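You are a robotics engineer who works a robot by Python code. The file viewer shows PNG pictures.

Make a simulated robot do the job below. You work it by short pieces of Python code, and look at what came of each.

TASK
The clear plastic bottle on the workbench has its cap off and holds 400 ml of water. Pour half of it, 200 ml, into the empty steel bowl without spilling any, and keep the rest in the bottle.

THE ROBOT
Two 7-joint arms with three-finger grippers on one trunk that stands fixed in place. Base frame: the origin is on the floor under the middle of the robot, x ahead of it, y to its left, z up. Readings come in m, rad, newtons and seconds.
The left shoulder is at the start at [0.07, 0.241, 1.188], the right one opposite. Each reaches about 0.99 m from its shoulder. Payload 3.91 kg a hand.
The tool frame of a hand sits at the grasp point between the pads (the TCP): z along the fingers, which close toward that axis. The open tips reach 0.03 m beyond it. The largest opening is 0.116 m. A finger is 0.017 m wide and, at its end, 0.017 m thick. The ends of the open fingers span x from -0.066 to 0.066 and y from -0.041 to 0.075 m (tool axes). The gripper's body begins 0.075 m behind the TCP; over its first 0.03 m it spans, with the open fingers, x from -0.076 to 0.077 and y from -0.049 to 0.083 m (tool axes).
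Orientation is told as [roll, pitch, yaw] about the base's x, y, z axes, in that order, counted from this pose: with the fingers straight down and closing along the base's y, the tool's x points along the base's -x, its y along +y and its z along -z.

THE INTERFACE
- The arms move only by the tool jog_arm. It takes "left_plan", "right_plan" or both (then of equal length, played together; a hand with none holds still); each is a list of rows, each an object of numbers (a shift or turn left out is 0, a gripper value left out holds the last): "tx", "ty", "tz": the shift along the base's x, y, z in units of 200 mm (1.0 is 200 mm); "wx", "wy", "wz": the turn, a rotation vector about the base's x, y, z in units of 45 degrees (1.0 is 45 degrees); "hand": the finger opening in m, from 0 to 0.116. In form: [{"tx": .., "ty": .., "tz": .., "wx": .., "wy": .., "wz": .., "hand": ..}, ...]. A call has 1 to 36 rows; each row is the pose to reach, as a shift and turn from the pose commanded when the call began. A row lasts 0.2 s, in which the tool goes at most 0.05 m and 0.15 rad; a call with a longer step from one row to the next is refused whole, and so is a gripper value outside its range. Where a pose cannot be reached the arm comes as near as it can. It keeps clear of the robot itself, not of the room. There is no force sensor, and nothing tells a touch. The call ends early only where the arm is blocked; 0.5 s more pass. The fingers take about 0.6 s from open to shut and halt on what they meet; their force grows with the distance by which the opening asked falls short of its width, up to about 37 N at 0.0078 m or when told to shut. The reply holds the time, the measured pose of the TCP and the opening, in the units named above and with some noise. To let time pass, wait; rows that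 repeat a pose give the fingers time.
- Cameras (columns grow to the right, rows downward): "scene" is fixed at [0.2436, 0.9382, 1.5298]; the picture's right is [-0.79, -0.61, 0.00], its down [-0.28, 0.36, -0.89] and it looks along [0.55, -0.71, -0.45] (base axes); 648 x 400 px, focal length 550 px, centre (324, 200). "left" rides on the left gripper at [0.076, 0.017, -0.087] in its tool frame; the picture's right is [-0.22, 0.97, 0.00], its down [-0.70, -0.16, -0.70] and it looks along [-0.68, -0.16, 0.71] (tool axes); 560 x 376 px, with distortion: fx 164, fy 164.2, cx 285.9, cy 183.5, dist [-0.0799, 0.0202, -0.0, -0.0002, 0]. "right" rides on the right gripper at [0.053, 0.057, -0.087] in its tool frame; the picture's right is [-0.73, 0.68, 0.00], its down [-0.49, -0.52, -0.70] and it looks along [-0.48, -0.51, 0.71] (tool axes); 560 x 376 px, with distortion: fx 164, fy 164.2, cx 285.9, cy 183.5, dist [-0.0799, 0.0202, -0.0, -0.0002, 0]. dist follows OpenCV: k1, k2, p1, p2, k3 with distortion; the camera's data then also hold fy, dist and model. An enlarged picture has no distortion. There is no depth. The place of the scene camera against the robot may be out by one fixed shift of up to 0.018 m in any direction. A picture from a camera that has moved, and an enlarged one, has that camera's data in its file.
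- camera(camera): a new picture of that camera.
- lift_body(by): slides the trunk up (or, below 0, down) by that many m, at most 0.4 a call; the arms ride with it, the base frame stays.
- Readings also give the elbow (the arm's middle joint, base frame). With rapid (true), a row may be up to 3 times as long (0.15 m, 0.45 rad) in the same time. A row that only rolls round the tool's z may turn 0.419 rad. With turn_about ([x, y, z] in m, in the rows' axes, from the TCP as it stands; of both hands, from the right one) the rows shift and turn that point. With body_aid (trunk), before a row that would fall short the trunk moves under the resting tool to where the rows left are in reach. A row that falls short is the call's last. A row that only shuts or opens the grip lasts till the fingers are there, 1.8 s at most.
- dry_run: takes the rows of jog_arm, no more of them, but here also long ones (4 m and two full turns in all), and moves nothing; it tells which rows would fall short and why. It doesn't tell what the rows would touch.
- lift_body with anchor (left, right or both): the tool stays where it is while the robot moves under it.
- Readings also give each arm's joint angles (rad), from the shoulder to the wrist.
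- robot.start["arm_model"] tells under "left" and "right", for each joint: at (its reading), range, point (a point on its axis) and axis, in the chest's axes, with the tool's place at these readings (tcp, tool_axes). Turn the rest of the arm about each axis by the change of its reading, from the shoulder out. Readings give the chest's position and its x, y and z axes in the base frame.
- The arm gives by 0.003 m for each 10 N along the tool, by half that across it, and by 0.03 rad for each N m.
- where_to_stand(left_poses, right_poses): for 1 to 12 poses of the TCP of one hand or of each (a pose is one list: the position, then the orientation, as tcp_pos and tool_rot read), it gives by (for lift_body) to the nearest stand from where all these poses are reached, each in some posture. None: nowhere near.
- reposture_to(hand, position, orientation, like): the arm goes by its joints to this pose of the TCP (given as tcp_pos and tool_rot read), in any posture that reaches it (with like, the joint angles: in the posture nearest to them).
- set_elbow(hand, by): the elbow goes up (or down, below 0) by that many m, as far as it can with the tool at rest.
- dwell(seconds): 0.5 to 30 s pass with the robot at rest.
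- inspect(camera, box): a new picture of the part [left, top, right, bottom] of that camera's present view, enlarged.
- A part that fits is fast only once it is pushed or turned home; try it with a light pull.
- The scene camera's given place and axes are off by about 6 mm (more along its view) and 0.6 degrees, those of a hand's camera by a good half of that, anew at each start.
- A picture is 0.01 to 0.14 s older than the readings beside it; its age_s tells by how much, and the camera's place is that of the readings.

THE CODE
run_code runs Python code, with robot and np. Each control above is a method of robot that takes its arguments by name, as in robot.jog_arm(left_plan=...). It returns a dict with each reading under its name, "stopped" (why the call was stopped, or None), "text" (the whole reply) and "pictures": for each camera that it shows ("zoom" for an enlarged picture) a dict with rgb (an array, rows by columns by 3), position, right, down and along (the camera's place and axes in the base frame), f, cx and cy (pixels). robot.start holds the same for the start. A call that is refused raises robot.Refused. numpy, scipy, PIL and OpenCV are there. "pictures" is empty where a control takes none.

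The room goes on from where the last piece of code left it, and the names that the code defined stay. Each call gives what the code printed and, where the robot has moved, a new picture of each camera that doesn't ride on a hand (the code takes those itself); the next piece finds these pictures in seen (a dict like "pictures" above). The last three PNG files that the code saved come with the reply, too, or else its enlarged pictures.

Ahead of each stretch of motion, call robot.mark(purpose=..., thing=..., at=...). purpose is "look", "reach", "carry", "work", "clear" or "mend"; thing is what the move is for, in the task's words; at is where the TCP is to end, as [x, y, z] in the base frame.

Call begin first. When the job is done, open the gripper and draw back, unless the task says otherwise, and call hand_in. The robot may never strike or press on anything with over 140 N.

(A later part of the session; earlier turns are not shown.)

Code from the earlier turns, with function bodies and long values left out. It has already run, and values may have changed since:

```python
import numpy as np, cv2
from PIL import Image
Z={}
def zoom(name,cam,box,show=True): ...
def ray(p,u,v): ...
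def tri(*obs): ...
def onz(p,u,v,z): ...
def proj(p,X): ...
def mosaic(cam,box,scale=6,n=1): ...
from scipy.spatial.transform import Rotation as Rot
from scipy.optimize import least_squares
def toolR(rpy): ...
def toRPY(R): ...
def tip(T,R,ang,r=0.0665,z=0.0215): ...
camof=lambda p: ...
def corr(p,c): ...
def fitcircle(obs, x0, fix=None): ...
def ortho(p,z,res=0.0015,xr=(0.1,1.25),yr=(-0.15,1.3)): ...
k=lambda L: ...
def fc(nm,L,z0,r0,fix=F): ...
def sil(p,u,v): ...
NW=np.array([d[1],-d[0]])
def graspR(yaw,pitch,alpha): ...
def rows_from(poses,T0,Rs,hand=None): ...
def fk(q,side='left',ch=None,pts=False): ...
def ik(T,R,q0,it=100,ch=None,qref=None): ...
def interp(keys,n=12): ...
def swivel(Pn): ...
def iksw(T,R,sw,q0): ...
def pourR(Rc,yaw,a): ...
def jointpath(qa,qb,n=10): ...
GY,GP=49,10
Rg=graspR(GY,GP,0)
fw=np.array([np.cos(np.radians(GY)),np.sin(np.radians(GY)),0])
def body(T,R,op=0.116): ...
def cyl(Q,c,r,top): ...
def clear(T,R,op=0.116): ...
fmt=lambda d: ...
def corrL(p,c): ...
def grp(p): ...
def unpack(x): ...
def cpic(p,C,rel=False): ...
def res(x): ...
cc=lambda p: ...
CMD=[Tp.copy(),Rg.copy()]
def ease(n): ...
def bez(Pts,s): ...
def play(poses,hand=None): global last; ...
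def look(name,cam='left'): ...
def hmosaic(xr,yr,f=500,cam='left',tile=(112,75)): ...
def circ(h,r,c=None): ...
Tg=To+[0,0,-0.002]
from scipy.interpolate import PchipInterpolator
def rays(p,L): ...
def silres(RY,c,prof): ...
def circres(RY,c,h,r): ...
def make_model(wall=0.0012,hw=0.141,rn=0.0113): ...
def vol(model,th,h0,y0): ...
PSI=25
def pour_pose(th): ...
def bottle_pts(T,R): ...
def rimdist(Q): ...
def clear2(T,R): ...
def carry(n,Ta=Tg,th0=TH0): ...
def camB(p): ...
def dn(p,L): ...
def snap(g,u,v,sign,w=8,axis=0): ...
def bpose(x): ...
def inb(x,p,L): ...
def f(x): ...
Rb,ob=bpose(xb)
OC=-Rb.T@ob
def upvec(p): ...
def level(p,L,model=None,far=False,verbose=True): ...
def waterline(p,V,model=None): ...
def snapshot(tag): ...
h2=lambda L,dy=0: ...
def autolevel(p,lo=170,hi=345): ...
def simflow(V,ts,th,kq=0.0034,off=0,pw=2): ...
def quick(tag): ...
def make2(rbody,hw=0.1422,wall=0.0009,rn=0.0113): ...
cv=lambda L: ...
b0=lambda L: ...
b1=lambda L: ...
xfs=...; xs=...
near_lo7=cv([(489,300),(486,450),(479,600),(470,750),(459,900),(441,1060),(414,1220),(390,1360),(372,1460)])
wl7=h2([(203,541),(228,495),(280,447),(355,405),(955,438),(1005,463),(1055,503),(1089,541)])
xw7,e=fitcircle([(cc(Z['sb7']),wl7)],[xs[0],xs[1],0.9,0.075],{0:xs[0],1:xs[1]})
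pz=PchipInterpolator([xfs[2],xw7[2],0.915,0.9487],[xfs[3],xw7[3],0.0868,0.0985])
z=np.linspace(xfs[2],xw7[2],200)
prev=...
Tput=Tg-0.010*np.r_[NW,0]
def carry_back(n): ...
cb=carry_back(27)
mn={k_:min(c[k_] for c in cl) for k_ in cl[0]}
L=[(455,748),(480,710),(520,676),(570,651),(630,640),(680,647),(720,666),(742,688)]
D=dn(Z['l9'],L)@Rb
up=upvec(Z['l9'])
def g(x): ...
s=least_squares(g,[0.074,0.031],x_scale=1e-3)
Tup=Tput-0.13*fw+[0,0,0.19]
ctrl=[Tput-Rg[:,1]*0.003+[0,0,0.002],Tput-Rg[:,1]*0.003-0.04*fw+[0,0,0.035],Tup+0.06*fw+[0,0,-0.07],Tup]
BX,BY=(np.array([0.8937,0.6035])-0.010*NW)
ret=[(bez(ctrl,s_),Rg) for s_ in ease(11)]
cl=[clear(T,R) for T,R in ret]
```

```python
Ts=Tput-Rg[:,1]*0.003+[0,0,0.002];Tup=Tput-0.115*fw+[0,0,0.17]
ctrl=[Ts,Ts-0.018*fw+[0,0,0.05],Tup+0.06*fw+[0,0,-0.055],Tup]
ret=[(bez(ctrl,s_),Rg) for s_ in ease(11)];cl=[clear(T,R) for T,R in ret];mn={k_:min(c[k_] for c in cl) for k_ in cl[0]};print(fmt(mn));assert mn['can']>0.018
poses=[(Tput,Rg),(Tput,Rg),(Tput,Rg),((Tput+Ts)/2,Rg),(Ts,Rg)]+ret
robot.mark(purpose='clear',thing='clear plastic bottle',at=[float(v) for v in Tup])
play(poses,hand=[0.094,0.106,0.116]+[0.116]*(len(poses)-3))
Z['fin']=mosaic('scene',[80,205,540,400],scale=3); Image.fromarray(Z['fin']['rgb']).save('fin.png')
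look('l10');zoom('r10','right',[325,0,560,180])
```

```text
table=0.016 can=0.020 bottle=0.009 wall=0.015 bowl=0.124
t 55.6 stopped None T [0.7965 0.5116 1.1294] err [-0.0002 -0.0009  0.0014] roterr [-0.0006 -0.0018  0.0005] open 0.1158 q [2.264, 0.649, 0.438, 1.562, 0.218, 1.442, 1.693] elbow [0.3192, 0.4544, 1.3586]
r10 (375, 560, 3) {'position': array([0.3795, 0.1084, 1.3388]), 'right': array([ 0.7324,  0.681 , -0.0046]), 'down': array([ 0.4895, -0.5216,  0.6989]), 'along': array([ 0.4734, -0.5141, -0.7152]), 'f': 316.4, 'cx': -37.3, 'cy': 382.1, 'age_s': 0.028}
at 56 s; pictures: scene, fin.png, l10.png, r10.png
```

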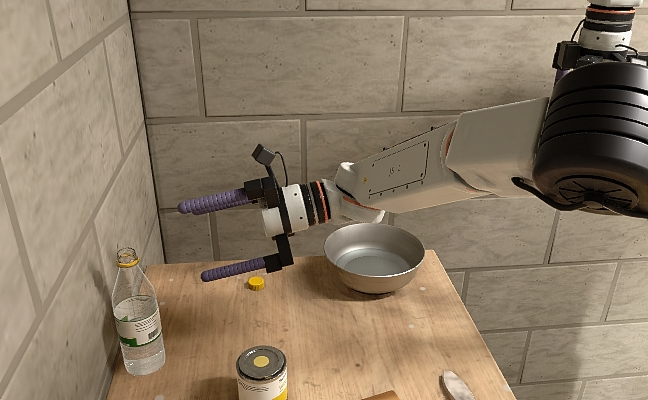

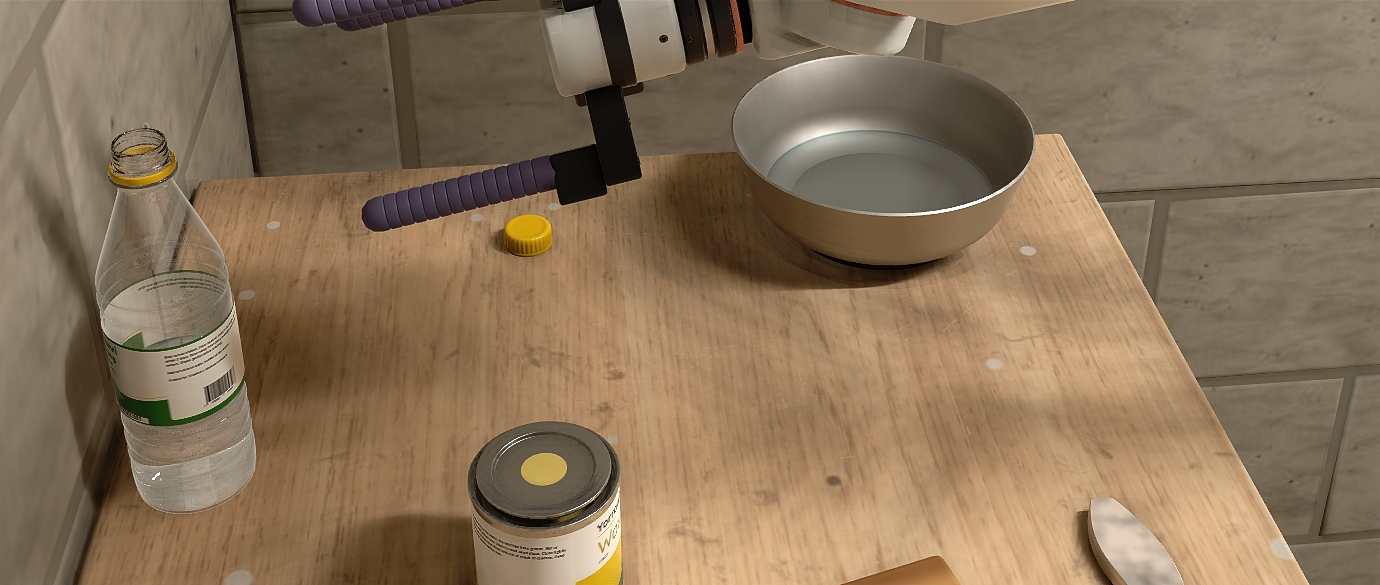

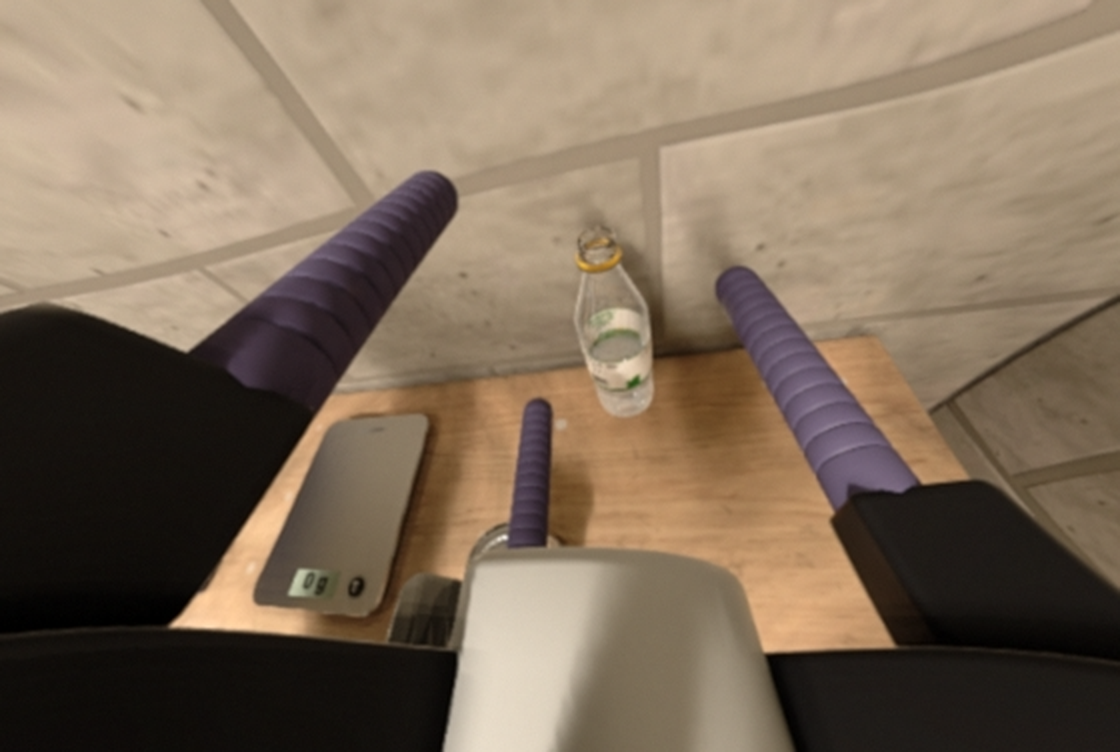

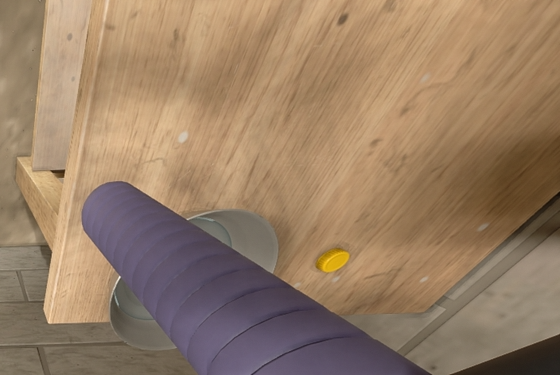

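```python
Z['fb']=mosaic('scene',[295,210,460,330],scale=6); Image.fromarray(Z['fb']['rgb']).save('fb.png')
```

```text
at 56 s; pictures: fb.png
```

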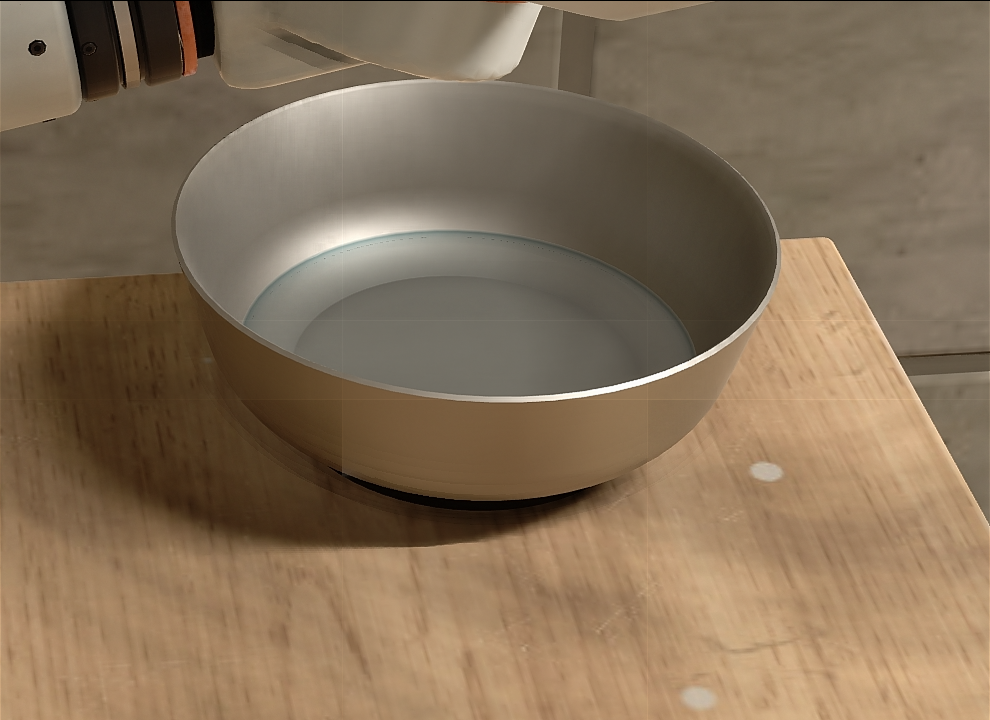

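Request:
hand_in()

```text
Handed in.
```

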